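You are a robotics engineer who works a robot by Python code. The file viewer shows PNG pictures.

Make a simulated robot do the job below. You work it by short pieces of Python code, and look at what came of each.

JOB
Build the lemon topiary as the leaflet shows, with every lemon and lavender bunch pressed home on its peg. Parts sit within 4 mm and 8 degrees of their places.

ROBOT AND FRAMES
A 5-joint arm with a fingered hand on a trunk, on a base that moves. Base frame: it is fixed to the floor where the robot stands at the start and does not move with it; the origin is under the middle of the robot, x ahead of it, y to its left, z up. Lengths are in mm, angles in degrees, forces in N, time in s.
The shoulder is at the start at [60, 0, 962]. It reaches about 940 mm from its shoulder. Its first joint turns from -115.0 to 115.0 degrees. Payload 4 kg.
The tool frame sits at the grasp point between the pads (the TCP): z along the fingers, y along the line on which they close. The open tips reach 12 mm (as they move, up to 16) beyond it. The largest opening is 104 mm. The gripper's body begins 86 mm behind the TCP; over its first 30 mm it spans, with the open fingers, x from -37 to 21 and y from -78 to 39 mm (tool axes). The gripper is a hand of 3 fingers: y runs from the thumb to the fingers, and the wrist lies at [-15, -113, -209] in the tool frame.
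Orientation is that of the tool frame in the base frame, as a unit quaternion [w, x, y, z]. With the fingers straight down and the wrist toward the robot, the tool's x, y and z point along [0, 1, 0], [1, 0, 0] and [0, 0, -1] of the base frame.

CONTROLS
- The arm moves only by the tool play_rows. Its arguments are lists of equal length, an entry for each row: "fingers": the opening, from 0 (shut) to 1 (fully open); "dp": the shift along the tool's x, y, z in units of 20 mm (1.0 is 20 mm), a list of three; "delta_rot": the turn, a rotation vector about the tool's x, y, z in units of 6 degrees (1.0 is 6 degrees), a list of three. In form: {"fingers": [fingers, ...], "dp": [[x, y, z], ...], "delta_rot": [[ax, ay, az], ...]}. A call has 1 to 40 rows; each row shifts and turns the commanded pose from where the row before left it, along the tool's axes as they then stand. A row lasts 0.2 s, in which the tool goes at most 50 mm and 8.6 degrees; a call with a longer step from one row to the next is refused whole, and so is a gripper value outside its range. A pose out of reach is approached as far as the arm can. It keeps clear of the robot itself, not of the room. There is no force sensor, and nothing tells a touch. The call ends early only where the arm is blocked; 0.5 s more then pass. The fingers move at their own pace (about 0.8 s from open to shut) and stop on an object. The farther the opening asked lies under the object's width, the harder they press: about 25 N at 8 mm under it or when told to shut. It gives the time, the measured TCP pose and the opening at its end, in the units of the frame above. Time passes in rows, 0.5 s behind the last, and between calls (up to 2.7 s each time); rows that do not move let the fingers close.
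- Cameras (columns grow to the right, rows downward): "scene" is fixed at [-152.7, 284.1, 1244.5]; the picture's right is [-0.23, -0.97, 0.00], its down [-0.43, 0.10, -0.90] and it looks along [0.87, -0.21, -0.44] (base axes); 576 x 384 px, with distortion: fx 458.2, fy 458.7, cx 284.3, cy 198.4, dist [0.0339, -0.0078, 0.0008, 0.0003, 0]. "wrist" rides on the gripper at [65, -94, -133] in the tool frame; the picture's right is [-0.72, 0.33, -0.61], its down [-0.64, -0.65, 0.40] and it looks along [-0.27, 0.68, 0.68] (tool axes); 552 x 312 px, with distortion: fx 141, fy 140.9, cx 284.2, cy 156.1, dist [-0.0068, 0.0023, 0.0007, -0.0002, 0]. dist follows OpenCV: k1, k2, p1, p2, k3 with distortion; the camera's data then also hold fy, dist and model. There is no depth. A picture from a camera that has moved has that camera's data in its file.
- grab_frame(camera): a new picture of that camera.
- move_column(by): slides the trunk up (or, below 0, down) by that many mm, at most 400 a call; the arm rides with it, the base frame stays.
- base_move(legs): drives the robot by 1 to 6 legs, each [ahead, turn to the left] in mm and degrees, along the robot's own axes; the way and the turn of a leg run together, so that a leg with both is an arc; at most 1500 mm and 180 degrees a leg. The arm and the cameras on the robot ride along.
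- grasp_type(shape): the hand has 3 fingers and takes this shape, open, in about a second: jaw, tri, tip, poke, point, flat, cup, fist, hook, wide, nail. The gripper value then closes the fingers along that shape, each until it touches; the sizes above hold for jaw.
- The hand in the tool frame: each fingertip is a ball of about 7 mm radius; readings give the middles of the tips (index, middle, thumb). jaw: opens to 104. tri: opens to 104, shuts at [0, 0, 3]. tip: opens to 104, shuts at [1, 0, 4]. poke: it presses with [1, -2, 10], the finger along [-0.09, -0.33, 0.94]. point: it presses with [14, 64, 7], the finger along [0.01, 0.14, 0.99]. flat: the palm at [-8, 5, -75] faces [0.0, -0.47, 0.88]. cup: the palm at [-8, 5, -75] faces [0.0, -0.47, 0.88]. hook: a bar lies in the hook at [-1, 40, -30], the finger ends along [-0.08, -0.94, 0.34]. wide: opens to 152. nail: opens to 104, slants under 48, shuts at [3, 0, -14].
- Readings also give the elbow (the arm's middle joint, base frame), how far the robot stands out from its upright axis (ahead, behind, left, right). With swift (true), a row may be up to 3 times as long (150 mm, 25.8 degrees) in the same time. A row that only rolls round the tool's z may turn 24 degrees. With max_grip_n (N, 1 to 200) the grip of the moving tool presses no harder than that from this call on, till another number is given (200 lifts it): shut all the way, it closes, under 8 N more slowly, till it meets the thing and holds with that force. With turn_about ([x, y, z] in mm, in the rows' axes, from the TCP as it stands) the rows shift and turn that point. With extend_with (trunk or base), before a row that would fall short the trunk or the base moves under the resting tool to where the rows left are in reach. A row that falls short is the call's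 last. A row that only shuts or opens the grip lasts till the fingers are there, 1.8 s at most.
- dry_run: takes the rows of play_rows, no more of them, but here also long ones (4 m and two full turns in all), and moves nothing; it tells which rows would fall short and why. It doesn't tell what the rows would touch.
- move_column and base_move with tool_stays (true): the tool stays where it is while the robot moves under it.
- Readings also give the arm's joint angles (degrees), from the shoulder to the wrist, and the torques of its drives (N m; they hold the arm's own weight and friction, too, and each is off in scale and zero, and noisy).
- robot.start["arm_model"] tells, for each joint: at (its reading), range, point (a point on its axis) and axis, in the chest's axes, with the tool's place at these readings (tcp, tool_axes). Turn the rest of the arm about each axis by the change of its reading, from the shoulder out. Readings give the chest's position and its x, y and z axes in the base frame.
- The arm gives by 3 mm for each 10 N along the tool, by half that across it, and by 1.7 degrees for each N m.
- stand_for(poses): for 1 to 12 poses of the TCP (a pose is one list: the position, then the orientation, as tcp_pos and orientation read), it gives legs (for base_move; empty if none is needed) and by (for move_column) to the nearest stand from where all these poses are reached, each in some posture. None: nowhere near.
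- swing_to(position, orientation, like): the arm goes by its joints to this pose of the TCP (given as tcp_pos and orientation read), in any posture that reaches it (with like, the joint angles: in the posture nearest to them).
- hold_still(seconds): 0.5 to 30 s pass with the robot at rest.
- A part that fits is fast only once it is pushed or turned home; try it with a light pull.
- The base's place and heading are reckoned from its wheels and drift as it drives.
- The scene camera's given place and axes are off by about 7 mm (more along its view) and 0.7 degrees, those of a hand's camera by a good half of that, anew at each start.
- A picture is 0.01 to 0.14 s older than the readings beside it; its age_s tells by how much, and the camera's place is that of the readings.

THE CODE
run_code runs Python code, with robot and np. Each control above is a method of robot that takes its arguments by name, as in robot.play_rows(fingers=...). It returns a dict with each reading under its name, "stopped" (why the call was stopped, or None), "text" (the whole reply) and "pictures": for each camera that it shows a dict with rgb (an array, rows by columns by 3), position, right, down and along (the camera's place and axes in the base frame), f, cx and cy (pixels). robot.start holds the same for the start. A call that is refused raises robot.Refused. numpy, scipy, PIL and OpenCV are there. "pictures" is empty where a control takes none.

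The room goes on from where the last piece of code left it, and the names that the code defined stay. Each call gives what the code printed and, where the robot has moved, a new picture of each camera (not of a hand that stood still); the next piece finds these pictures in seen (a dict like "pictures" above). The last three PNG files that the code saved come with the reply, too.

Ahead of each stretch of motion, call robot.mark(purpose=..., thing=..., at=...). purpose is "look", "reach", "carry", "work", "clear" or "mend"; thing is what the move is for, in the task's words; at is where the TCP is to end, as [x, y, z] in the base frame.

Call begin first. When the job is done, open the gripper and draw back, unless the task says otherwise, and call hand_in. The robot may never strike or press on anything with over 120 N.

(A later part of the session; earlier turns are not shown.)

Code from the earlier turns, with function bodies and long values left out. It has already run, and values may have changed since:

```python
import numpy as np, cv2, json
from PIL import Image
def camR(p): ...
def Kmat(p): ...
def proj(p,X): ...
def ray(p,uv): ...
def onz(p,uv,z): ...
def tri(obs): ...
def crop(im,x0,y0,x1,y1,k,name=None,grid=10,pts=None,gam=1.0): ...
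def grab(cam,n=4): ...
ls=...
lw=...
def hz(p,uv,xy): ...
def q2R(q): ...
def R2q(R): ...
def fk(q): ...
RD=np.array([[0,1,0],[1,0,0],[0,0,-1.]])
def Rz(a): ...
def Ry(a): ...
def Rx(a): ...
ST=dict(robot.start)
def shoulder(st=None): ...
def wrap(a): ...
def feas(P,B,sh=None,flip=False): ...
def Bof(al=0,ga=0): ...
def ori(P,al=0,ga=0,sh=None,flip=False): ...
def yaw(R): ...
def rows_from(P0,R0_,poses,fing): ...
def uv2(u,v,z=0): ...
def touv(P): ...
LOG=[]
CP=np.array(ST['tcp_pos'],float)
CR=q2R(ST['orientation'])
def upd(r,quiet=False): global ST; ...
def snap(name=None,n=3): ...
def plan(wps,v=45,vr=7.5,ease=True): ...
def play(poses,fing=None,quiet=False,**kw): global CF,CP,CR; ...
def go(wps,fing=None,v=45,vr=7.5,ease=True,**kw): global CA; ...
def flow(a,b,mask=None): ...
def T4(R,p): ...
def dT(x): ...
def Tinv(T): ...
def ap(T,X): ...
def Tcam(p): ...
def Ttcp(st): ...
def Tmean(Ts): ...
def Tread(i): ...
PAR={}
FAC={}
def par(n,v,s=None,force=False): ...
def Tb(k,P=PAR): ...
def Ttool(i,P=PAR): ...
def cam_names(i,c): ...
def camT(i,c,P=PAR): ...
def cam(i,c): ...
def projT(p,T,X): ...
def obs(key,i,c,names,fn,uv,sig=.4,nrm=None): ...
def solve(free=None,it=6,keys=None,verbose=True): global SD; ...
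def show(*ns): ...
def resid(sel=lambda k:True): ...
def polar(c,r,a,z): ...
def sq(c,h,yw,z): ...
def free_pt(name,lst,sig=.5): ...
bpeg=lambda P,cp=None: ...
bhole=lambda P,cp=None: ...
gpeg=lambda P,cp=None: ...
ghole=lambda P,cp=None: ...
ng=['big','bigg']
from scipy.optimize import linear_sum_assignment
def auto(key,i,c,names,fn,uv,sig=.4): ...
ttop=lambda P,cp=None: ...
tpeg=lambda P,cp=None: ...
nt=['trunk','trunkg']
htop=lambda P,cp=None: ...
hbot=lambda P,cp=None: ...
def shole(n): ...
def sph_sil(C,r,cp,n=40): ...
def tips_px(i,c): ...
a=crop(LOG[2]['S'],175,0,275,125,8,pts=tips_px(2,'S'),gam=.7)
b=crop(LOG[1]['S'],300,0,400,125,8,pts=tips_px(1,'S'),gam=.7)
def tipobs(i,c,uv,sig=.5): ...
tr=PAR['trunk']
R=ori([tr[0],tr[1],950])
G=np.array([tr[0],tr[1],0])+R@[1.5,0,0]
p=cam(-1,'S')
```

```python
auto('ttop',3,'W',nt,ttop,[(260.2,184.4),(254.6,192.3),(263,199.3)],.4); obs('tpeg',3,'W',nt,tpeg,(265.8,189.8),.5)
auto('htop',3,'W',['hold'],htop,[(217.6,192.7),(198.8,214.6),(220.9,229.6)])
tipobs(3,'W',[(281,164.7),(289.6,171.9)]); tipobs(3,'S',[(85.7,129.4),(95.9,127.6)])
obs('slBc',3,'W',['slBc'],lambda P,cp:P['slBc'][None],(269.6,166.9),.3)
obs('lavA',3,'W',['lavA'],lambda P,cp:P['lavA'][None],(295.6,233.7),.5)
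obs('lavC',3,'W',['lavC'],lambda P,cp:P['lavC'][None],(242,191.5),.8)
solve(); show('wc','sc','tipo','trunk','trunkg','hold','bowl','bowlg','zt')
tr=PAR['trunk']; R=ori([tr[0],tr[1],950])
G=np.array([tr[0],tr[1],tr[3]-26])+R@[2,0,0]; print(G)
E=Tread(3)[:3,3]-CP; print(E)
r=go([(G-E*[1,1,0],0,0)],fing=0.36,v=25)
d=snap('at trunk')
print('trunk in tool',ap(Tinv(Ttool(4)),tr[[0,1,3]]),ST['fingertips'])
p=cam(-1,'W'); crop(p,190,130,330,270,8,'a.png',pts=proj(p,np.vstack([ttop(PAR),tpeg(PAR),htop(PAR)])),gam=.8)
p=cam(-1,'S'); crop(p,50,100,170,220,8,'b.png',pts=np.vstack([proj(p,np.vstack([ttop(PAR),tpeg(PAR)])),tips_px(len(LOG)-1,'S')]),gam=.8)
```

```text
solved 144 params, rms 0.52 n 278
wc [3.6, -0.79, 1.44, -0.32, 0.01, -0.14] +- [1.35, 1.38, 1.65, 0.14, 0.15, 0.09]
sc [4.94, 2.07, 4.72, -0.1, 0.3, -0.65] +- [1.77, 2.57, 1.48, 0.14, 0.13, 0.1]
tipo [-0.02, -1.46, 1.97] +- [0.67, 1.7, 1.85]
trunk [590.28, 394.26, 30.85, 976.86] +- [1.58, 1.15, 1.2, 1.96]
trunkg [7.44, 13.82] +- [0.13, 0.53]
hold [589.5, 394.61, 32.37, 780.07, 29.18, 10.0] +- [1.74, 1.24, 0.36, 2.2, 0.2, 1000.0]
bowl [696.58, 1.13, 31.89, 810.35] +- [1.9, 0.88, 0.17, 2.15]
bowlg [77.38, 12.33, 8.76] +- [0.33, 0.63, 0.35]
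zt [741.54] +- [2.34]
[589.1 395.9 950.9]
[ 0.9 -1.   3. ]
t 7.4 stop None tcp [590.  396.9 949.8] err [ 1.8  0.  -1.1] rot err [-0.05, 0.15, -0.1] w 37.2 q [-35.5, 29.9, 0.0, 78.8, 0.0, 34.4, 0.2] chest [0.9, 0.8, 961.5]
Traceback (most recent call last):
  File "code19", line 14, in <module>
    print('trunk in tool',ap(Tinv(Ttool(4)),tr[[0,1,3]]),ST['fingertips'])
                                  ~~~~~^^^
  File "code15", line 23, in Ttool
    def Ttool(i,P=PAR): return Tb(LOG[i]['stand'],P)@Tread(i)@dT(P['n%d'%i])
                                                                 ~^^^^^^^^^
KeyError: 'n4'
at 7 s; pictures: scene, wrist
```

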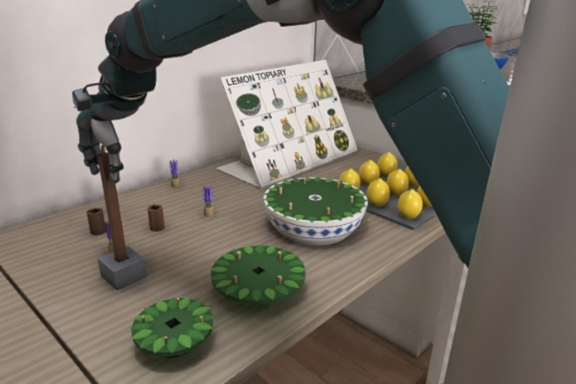

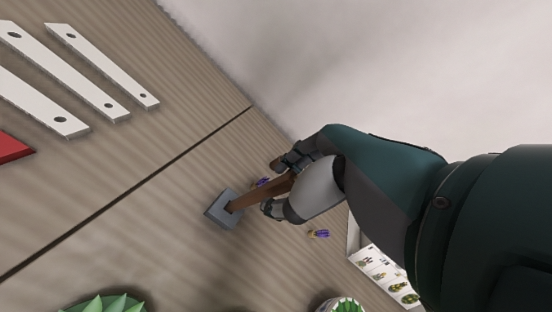

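```python
_snap=snap
def snap(name=None,n=3):
    d=_snap(name,n); cam_names(len(LOG)-1,'W'); return d
cam_names(4,'W')
print('trunk in tool',ap(Tinv(Ttool(4)),tr[[0,1,3]]),ST['fingertips'])
def tedges(P=PAR): return np.vstack([sq(P['trunk'],P['trunkg'][0],P['trunk'][2],z) for z in np.linspace(780,P['trunk'][3],25)])
p=cam(-1,'W'); crop(p,190,130,330,270,8,'a.png',pts=proj(p,np.vstack([tedges(),tpeg(PAR),htop(PAR)])),gam=.8)
p=cam(-1,'S'); crop(p,50,100,170,220,8,'b.png',pts=np.vstack([proj(p,np.vstack([ttop(PAR),tpeg(PAR)])),tips_px(len(LOG)-1,'S')]),gam=.8)
```

```text
trunk in tool [ -2.7  -1.9 -26.4] [[6.4, 25.5, 4.0], [-11.4, 24.9, 4.1], [0.7, -26.5, 2.3]]
at 7 s; pictures: a.png, b.png
```

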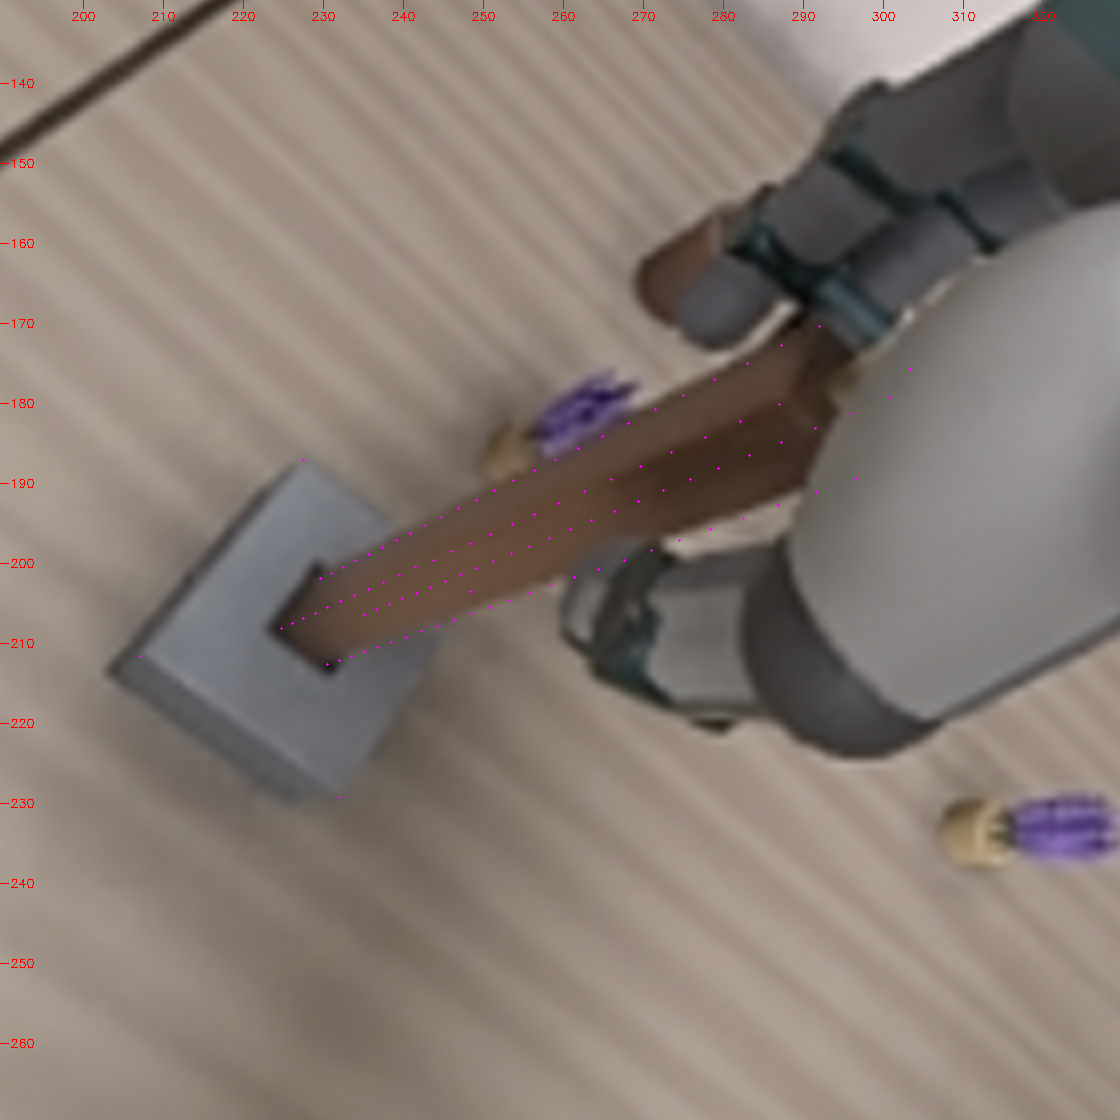

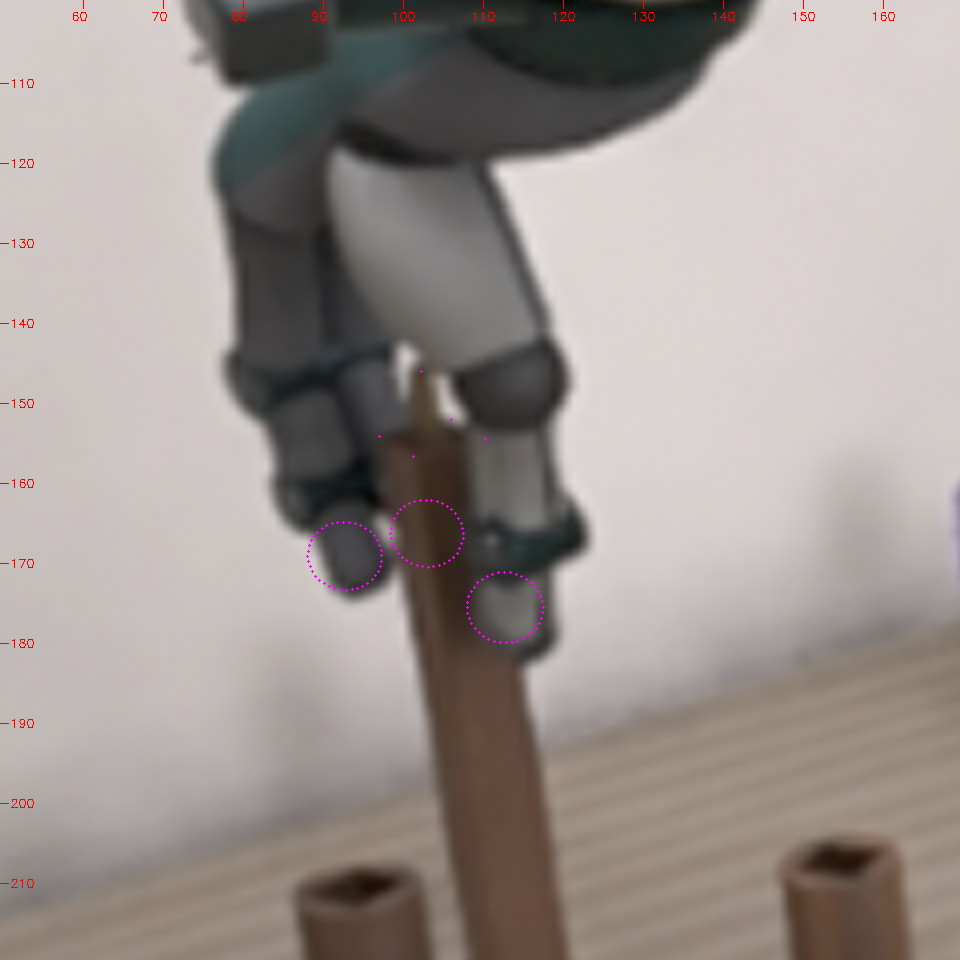

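```python
def grip(f,n=1,**kw): return play([(CP.copy(),CR.copy())]*n,f,**kw)
r=grip(0.0); print(r['fingertips'],r['joint torques'])
d=snap('trunk gripped')
p=cam(-1,'W'); crop(p,190,130,330,270,8,'a.png',pts=proj(p,np.vstack([tedges(),tpeg(PAR),htop(PAR)])),gam=.8)
p=cam(-1,'S'); crop(p,50,100,170,295,6,'b.png',pts=np.vstack([proj(p,np.vstack([tedges(),tpeg(PAR)])),tips_px(len(LOG)-1,'S')]),gam=.8)
```

```text
t 9.3 stop None tcp [591.  398.5 949.4] err [ 2.8  1.6 -1.5] rot err [0.0, 0.0, -0.1] w 10.1 q [-35.6, 29.8, 0.0, 78.9, 0.0, 34.3, 0.1] chest [0.7, 1.0, 961.5]
[[5.2, 3.1, 1.9], [-11.6, 13.5, 3.6], [0.1, -10.5, 0.8]] [1.16, -12.65, 0.6, -9.65, -0.01, -0.84, 0.0]
at 9 s; pictures: scene, wrist, a.png, b.png
```

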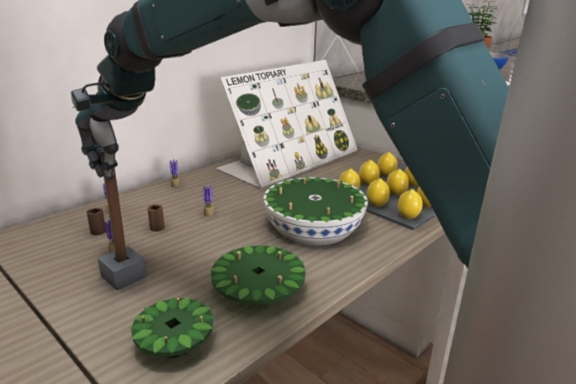

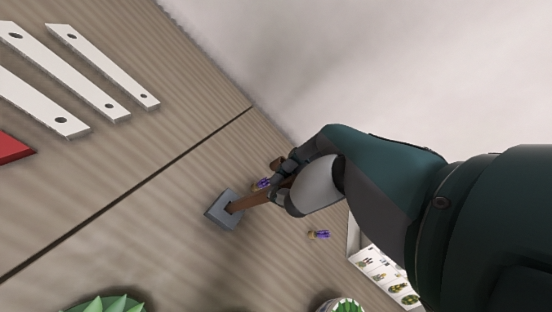

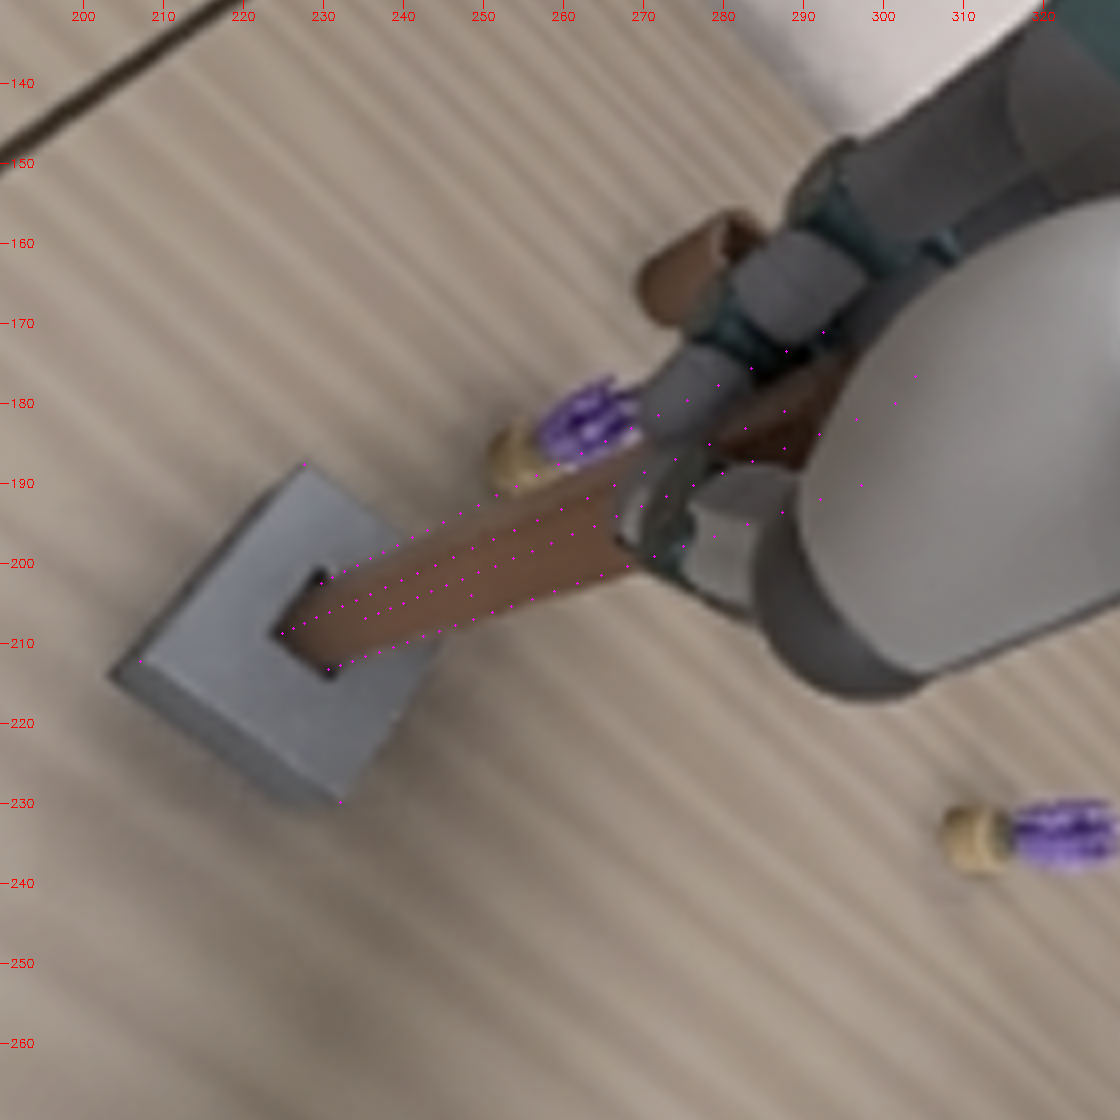

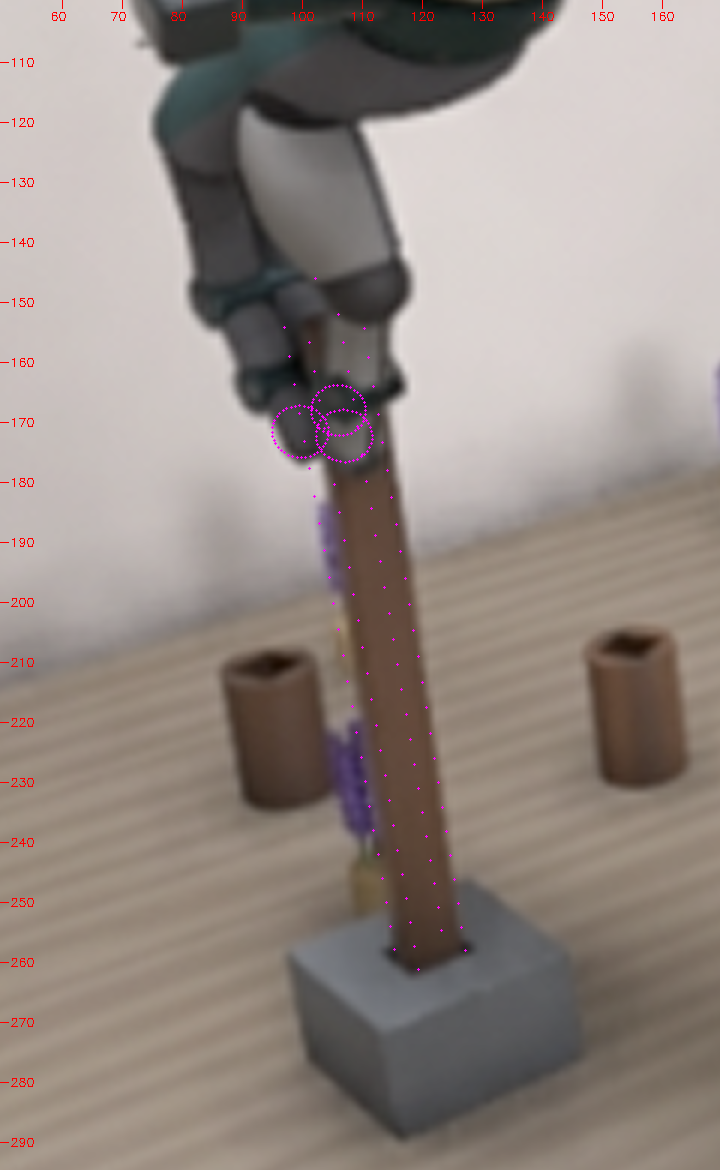

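```python
robot.mark(purpose='mend',thing='trunk',at=[float(x) for x in CP])
r=robot.grasp_type(shape='tip'); upd(r); CF=1.0; print(r['text'])
d=snap('tip open')
p=cam(-1,'W'); crop(p,190,130,330,270,8,'a.png',pts=proj(p,np.vstack([tedges(),tpeg(PAR),htop(PAR)])),gam=.8)
p=cam(-1,'S'); crop(p,50,100,170,295,6,'b.png',pts=np.vstack([proj(p,np.vstack([tedges(),tpeg(PAR)])),tips_px(len(LOG)-1,'S')]),gam=.8)
```

```text
t 10.2 stop None tcp [590.8 397.6 950.8] err [ 2.6  0.7 -0.1] rot err [0.1, 0.2, -0.2] w 90.8 q [-35.5, 29.9, 0.0, 78.8, 0.0, 34.5, 0.2] chest [0.5, 0.5, 961.6]
t: 10.2
tcp_pos: [590.8, 397.6, 950.8]
orientation: [-0.002, 0.459, 0.889, 0.0]
grip_width: 90.8
shape: tip
fingertips: [[1.1, 55.6, 2.7], [-8.7, -5.1, -43.5], [0.7, -54.2, 3.0]]
joint angles: [-35.5, 29.9, 0.0, 78.8, 0.0, 34.5, 0.2]
joint torques: [0.13, -12.24, 0.53, -8.68, -0.04, -0.98, 0.04]
elbow: [222.5, 117.3, 1237.4]
trunk travel left (down, up): [-475.0, 515.0]
robot x, y, heading: [-5.0, 2.6, 0.0]
stands out: [646.0, 286.0, 441.0, 326.0]
chest position: [0.5, 0.5, 961.6]
chest axes: [[1.0, -0.0004, 0.0003], [0.0004, 1.0, 0.0001], [-0.0004, -0.0001, 1.0]]
at 12 s; pictures: scene, wrist, a.png, b.png
```

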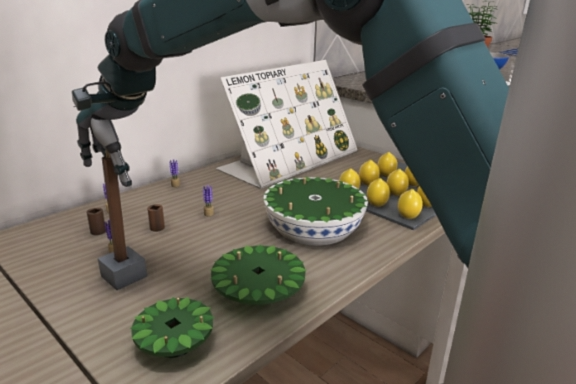

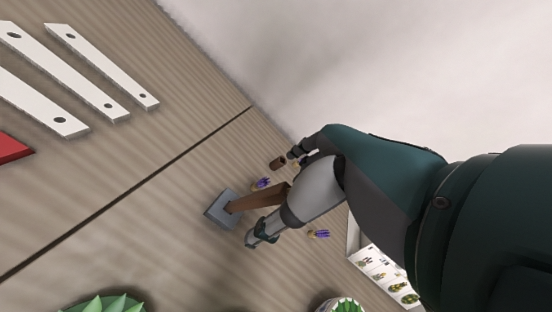

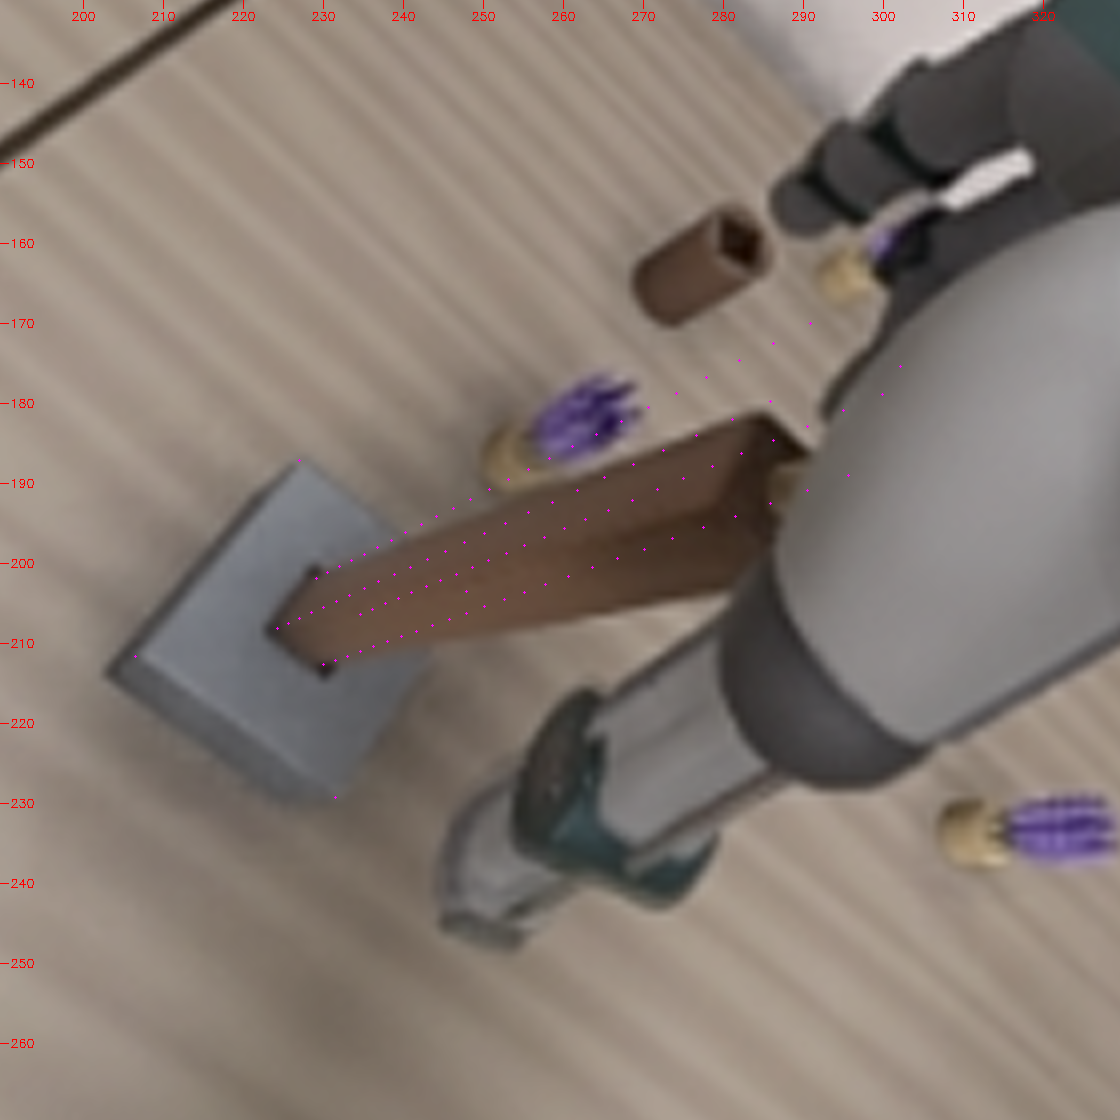

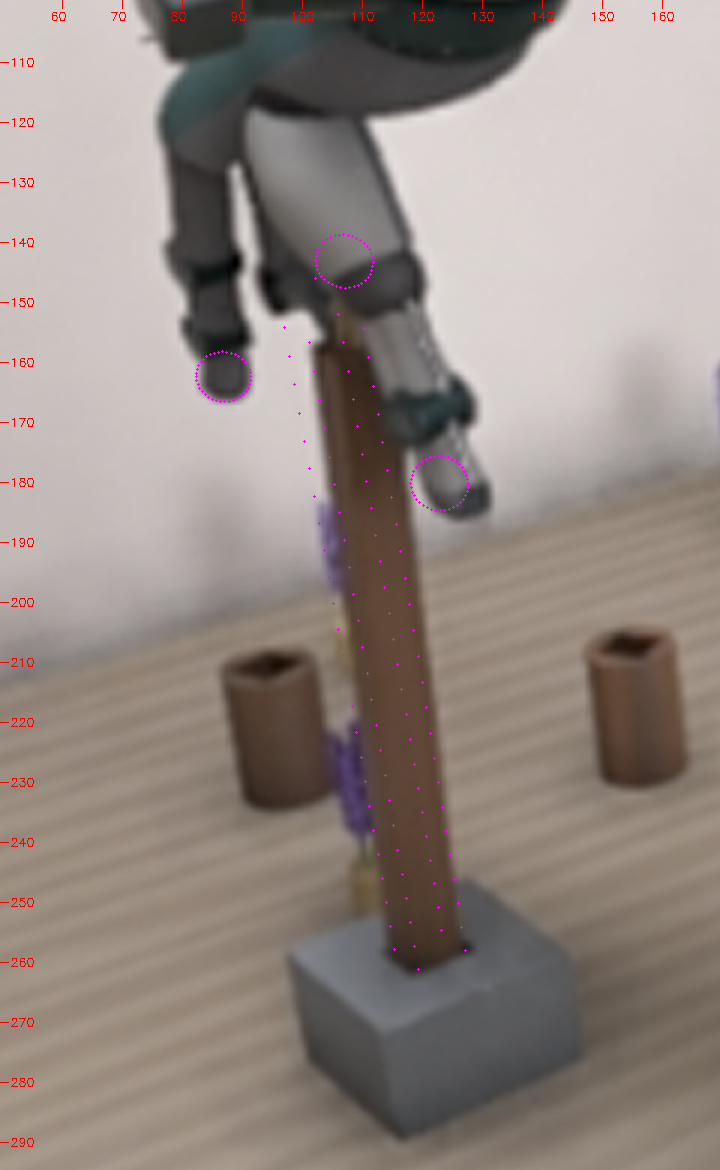

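```python
r=go([(CP+[-1,-1,15],0,0)],fing=0.62,v=10); print(r['fingertips'])
d=snap('tip raised')
p=cam(-1,'W'); crop(p,190,130,330,270,8,'a.png',pts=proj(p,np.vstack([tedges(),tpeg(PAR),htop(PAR)])),gam=.8)
p=cam(-1,'S'); crop(p,50,100,170,295,6,'b.png',pts=np.vstack([proj(p,np.vstack([tedges(),tpeg(PAR)])),tips_px(len(LOG)-1,'S')]),gam=.8)
```

```text
t 15.1 stop None tcp [588.8 396.5 965. ] err [ 1.6  0.6 -0.9] rot err [0.1, 0.2, -0.19] w 65.4 q [-35.5, 29.0, 0.0, 77.8, 0.0, 36.3, 0.2] chest [0.8, 0.8, 961.5]
[[0.1, 37.9, 4.5], [-9.2, -4.0, -47.4], [-0.1, -38.9, 2.6]]
at 15 s; pictures: scene, wrist, a.png, b.png
```

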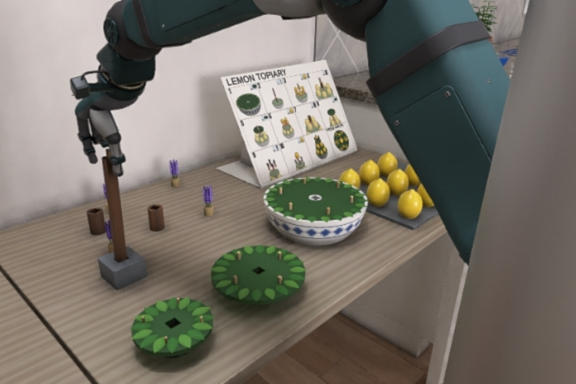

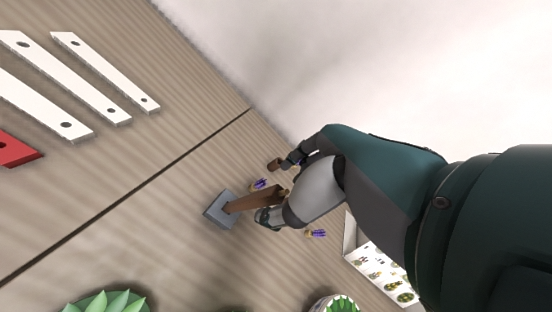

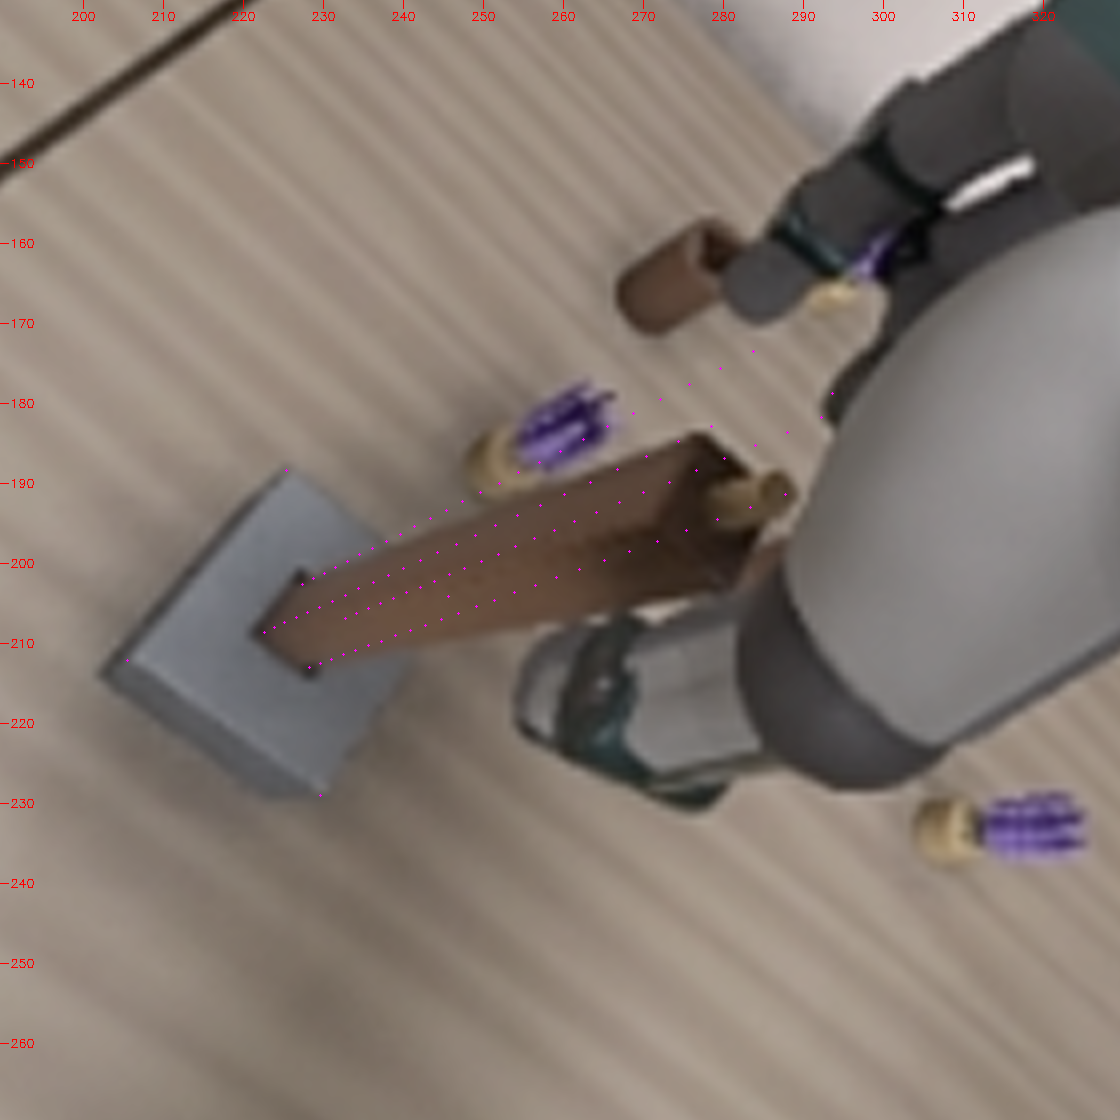

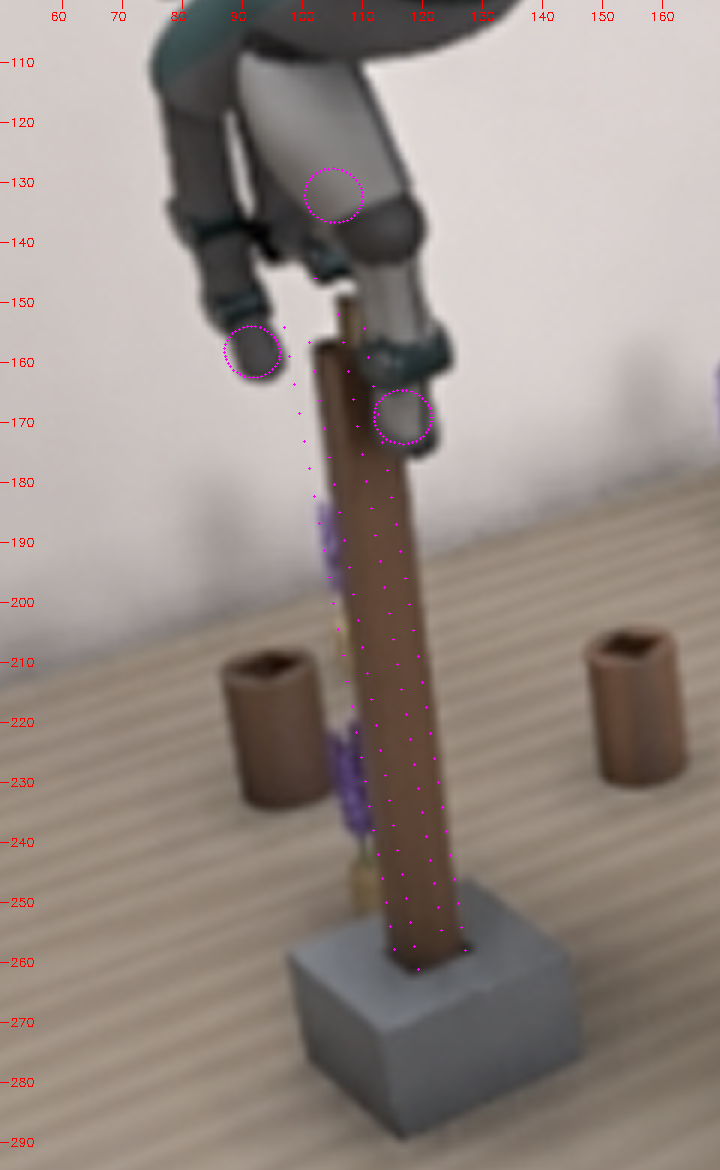

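```python
from scipy.ndimage import map_coordinates, gaussian_filter1d
def samp(p,xy):
    if 'spl' not in p:
        from scipy.ndimage import spline_filter
        p['spl']=[spline_filter(p['rgb'][...,k].astype(float),3) for k in range(3)]
    return np.stack([map_coordinates(s,[xy[...,1],xy[...,0]],order=3,prefilter=False,mode='nearest') for s in p['spl']],-1)
def find_edges(p,uv,nrm,rng=2.5,thr=8,test=None,feat=None):
    """nrm points outward; test(inside rgb, outside rgb)->bool"""
    s=np.arange(-rng-2,rng+2.01,.25); xy=uv[:,None]+s[None,:,None]*nrm[:,None]; c=samp(p,xy)
    if feat is None: g=np.linalg.norm(gaussian_filter1d(c,2,axis=1,order=1),axis=2)*4
    else: g=-gaussian_filter1d(feat(c),2,axis=1,order=1)*4
    out=np.zeros(len(uv)); ok=np.zeros(len(uv),bool); H,W=p['rgb'].shape[:2]
    for j in range(len(uv)):
        if not(3<uv[j,0]<W-4 and 3<uv[j,1]<H-4): continue
        pk=[k for k in range(8,len(s)-8) if g[j,k]>=g[j,k-1] and g[j,k]>g[j,k+1] and g[j,k]>thr and (test is None or test(c[j,k-6],c[j,k+6]))]
        if not pk: continue
        k=max(pk,key=lambda k:g[j,k]*np.exp(-.5*(s[k]/rng)**2)); a,b,cc=g[j,k-1:k+2]
        out[j]=s[k]+.25*.5*(a-cc)/(a-2*b+cc); ok[j]=True
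    return uv+out[:,None]*nrm,ok
EDG={}
def edge_obs(key,i,c,names,fn,rng=2.5,thr=8,test=None,sig=.35,feat=None,keep=None):
    """fn(P,cp)->(points, tangents, inward points)"""
    i=i%len(LOG); p=cam(i,c); X,Tn,In=fn(PAR,p['position']); uv=proj(p,X); t=proj(p,X+.1*Tn)-uv; t/=np.linalg.norm(t,axis=1)[:,None]+1e-12
    n=np.c_[t[:,1],-t[:,0]]; n*=np.where((n*(uv-proj(p,In))).sum(1)<0,-1,1)[:,None]
    e,ok=find_edges(LOG[i][c],uv,n,rng,thr,test,feat)
    if keep is not None: ok&=keep(uv,X)
    ok&=((X-p['position'])@p['along'])>10
    if ok.sum()<2: FAC.pop((key,i,c),None); EDG.pop((key,i,c),None); return 0
    obs(key,i,c,names,lambda P,cp:fn(P,cp)[0][ok],e[ok],sig,n[ok]); EDG[(key,i,c)]=e[ok]; return int(ok.sum())
def edges_of(i,c):
    i=i%len(LOG); l=[v for k,v in EDG.items() if k[1]==i and k[2]==c and k in FAC]; return np.vstack(l) if l else np.zeros((0,2))
def Tobj(x): return T4(cv2.Rodrigues(np.radians(np.array([x[3],x[4],0.])))[0]@Rz(x[5]),x[:3])   # x y z tiltx tilty yaw
def post_sil(Tf,hf,zs,i,c):
    """the two outline edges of a square post"""
    cp=cam(i,c)['position']; T=Tf(PAR); cl=ap(Tinv(T),cp); C=sq([0,0],hf(PAR),0,0)[:,:2]
    a=wrap(np.degrees(np.arctan2(*(C-cl[:2]).T[::-1])-np.arctan2(-cl[1],-cl[0]))); ix=[np.argmin(a),np.argmax(a)]
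    def fn(P,cp):
        T=Tf(P); C=sq([0,0],hf(P),0,0)[ix]; X=np.vstack([np.c_[np.tile(k[:2],(len(zs),1)),zs] for k in C]); I=X*[0,0,1]
        return ap(T,X),np.tile(T[:3,2],(len(X),1)),ap(T,I)
    return fn
def brown(a,b): return a[0]>1.25*a[1] and a[0]<150 and not (b[0]>1.3*b[1] and b[0]<140)
par('tk7',[578,385,977,2,-3.5,32],[20,20,5,10,10,20],force=True); Tf=lambda P:Tobj(P['tk7']); hf=lambda P:P['trunkg'][0]
auto('ttop',7,'W',['tk7','trunkg'],lambda P,cp:ap(Tf(P),sq([0,0],hf(P),0,0)),[(277,183.3),(271.3,193.7),(280.8,203.3)],.6)
obs('tpeg',7,'W',['tk7','trunkg'],lambda P,cp:ap(Tf(P),[[0,0,P['trunkg'][1]]]),(286.5,191.3),.4)
obs('tpeg',7,'S',['tk7','trunkg'],lambda P,cp:ap(Tf(P),[[0,0,P['trunkg'][1]]]),(108,149.8),.8)
auto('htop',7,'W',['hold'],htop,[(225.4,188),(205.3,212),(229.8,229.2)])
solve(['tk7','n7']); show('tk7')
for it in range(2):
    for c in 'WS': print(edge_obs('tsil',7,c,['tk7','trunkg'],post_sil(Tf,hf,np.arange(-190,-20,6.),7,c),test=brown))
    solve(['tk7','n7']); show('tk7')
# the upright trunk in the earlier pictures fixes its width
par('tk0',[590.3,394.3,977,0,0,32],[20,20,5,3,3,20],force=True); Tf0=lambda P:Tobj(P['tk0'])
for k in list(FAC):
    if k[0] in('ttop','tpeg') and k[1]<4: pass
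for it in range(2):
    for i,c in((0,'S'),(2,'W'),(3,'W'),(4,'W')): edge_obs('tsil',i,c,['tk0','trunkg'],post_sil(Tf0,hf,np.arange(-190,-5 if i<4 else -40,6.),i,c),test=brown)
    solve(); show('tk0','tk7','trunk','trunkg','wc')
resid(lambda k:k[0]=='tsil')
T=Tf(PAR); s_=(Ttool(7)[2,3]-3.5-T[2,3])/T[2,2]; print('pinch point in tool',ap(Tinv(Ttool(7)),ap(T,[0,0,s_])),s_,'bottom',ap(T,[0,0,-235]),'tool yaw',yaw(Ttool(7)[:3,:3]))
crop(LOG[7]['W'],190,150,330,250,8,'a.png',pts=edges_of(7,'W'),gam=.8); crop(LOG[7]['S'],50,130,170,295,6,'b.png',pts=edges_of(7,'S'),gam=.8)
```

```text
solved 12 params, rms 0.56 n 16
tk7 [577.15, 386.48, 974.53, 4.02, -3.9, 31.27] +- [1.35, 0.49, 1.56, 2.28, 3.13, 2.89]
51
50
solved 12 params, rms 1.34 n 117
tk7 [575.3, 386.15, 976.35, 2.64, -3.24, 36.43] +- [0.77, 0.17, 0.97, 0.07, 0.38, 1.39]
57
51
solved 12 params, rms 1.35 n 124
tk7 [575.45, 386.2, 976.18, 2.6, -3.2, 36.36] +- [0.78, 0.17, 0.98, 0.07, 0.37, 1.34]
solved 168 params, rms 0.77 n 622
tk0 [590.64, 394.65, 977.18, 0.15, 0.19, 34.17] +- [1.55, 1.09, 4.99, 0.11, 0.18, 0.86]
tk7 [576.11, 386.45, 975.96, 2.7, -3.58, 33.39] +- [1.69, 1.06, 2.01, 0.12, 0.44, 1.23]
trunk [590.37, 394.56, 30.85, 977.19] +- [1.55, 1.11, 1.17, 1.83]
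trunkg [7.61, 13.57] +- [0.03, 0.46]
wc [3.68, -0.48, 1.1, -0.21, 0.05, -0.08] +- [1.3, 1.35, 1.56, 0.13, 0.14, 0.08]
solved 168 params, rms 0.98 n 625
tk0 [590.72, 394.74, 977.06, 0.14, 0.15, 34.21] +- [1.56, 1.09, 5.0, 0.11, 0.18, 0.85]
tk7 [576.05, 386.47, 976.09, 2.71, -3.65, 33.35] +- [1.69, 1.06, 2.01, 0.12, 0.44, 1.23]
trunk [590.44, 394.6, 30.87, 977.2] +- [1.55, 1.11, 1.17, 1.83]
trunkg [7.61, 13.56] +- [0.03, 0.46]
wc [3.66, -0.43, 1.04, -0.18, 0.08, -0.06] +- [1.3, 1.35, 1.56, 0.13, 0.14, 0.08]
('tsil', 7, 'W') 57 rms 0.44 max 1.34
('tsil', 7, 'S') 51 rms 0.56 max 2.35
('tsil', 0, 'S') 59 rms 0.30 max 2.12
('tsil', 2, 'W') 61 rms 0.20 max 1.23
('tsil', 3, 'W') 58 rms 0.50 max 2.48
('tsil', 4, 'W') 45 rms 0.56 max 2.37
pinch point in tool [ -0.3 -15.9   3.5] -14.599073146222155 bottom [591.  397.6 741.8] tool yaw 35.33294409148865
at 15 s; pictures: a.png, b.png
```

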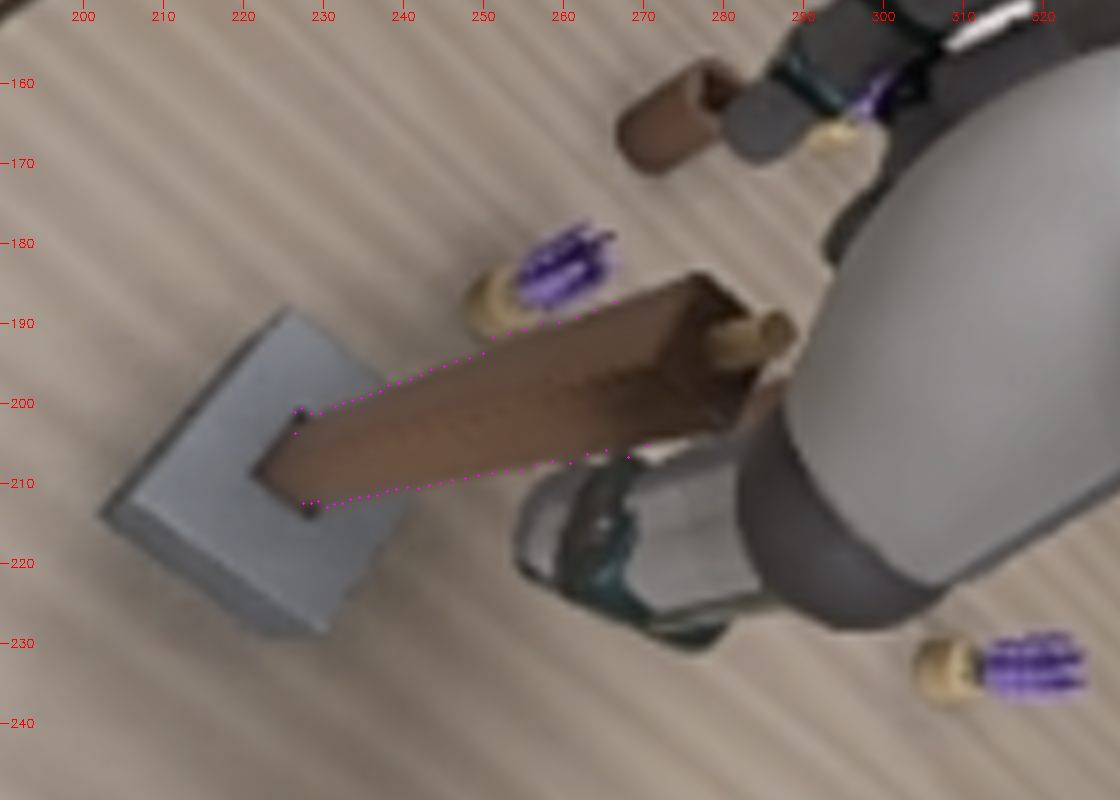

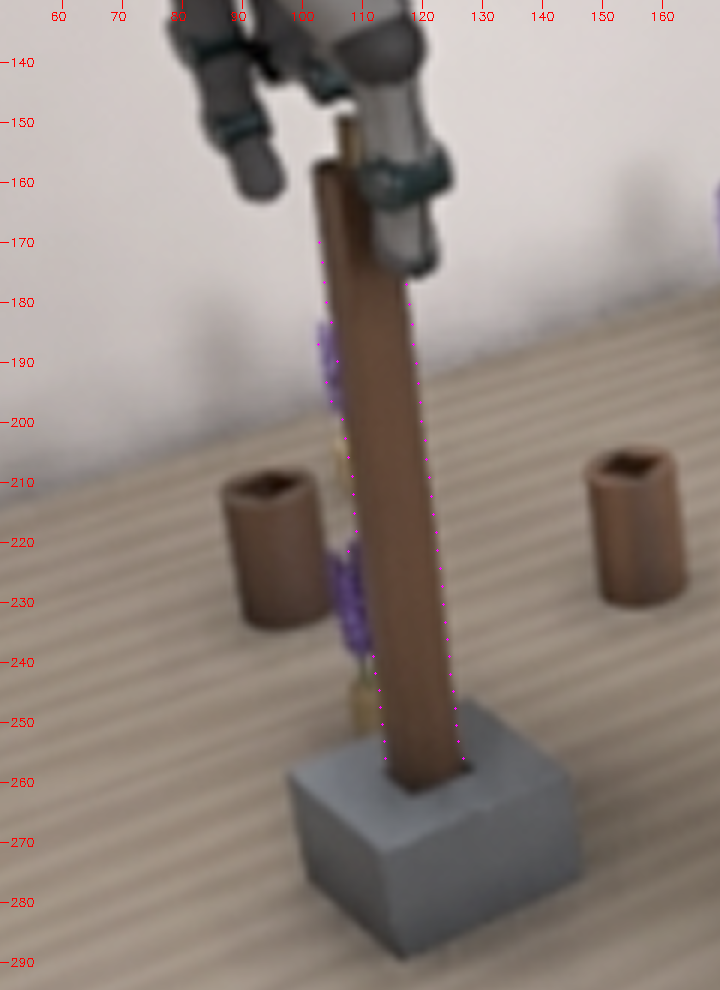

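```python
robot.mark(purpose='reach',thing='trunk',at=[float(x) for x in CP])
r=play([(CP.copy(),CR.copy())]*6,[.5,.38,.28,.2,.13,0]); print(r['fingertips'],r['joint torques'])
d=snap('tip closed')
p=cam(-1,'W'); crop(p,190,130,330,270,8,'a.png',pts=proj(p,np.vstack([tedges(),tpeg(PAR),htop(PAR)])),gam=.8)
p=cam(-1,'S'); crop(p,50,100,170,295,6,'b.png',pts=np.vstack([proj(p,np.vstack([tedges(),tpeg(PAR)])),tips_px(len(LOG)-1,'S')]),gam=.8)
```

```text
t 18.2 stop None tcp [588.8 396.5 964.8] err [ 1.6  0.6 -1.1] rot err [0.1, 0.2, -0.19] w 16.3 q [-35.5, 29.0, 0.0, 77.8, 0.0, 36.2, 0.2] chest [0.9, 0.8, 961.5]
[[1.9, 12.4, 3.2], [-9.0, -4.3, -56.7], [-0.4, -12.9, 1.6]] [-0.09, -12.35, 0.42, -9.23, 0.0, -0.88, 0.02]
at 18 s; pictures: scene, wrist, a.png, b.png
```

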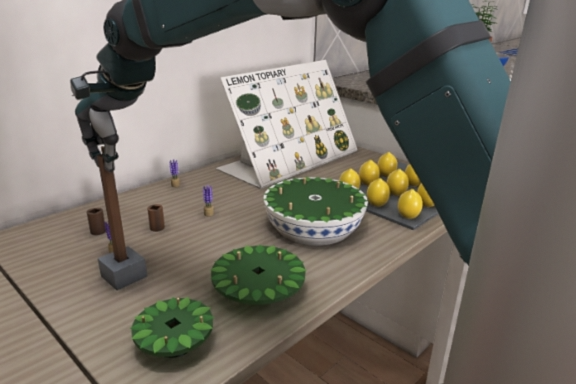

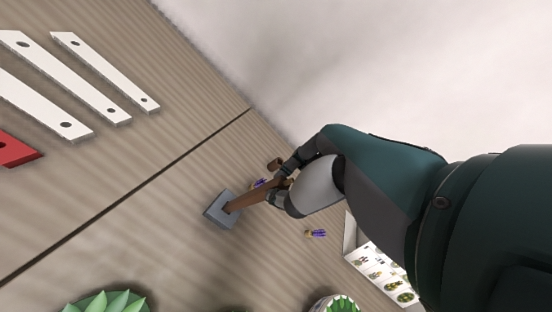

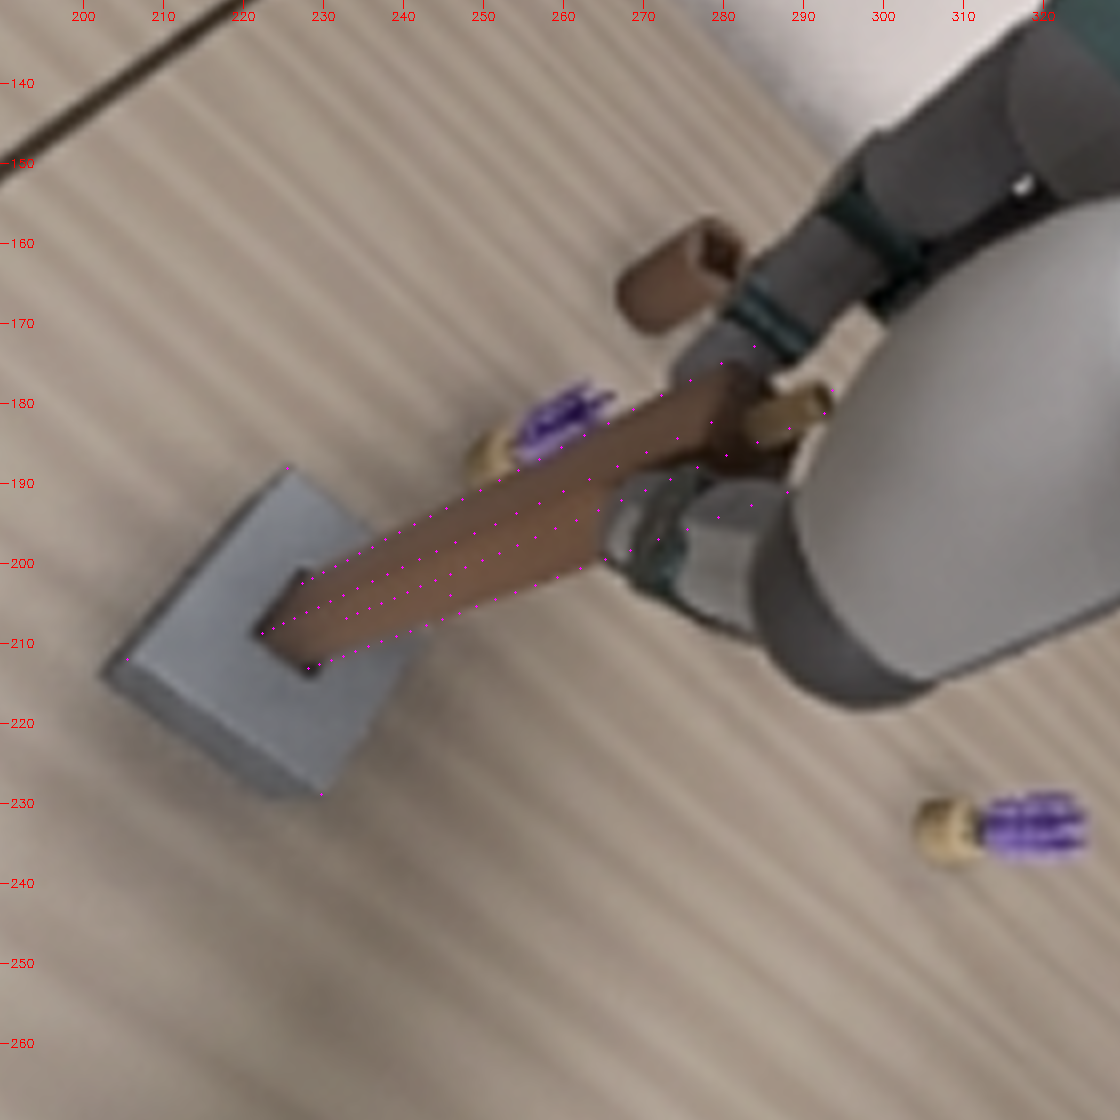

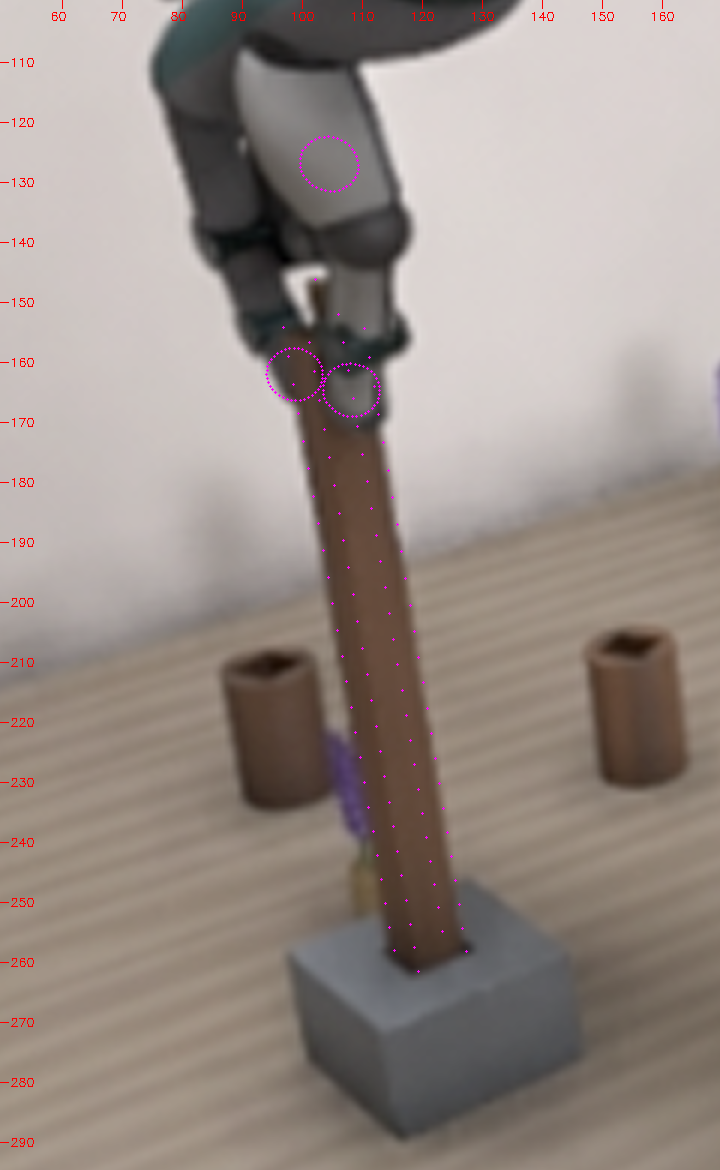

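```python
robot.mark(purpose='carry',thing='trunk',at=[697,1,968])
r=go([(CP+[0,0,45],0,0),(CP+[0,0,110],0,0)],v=22); print(r['fingertips'],r['joint torques'])
d=snap('trunk lifted')
def inhand(i,x): return Ttool(i)@T4(RD.T,[0,0,0])@Tobj(x)
p=cam(-1,'W'); crop(p,190,130,330,270,8,'a.png',gam=.8)
p=cam(-1,'S'); crop(p,40,40,170,295,5,'b.png',gam=.8)
```

```text
t 20.1 stop None tcp [ 588.8  396.8 1075.5] err [ 1.6  0.9 -0.4] rot err [0.1, 0.2, -0.19] w 15.9 q [-35.6, 28.2, 0.0, 61.1, 0.0, 53.8, 0.2] chest [1.0, 0.9, 961.5]
[[1.9, 12.4, 3.2], [-9.3, -3.2, -58.0], [-0.4, -12.9, 1.6]] [-0.2, -12.0, 0.54, -9.17, -0.01, -1.01, 0.03]
at 20 s; pictures: scene, wrist, a.png, b.png
```

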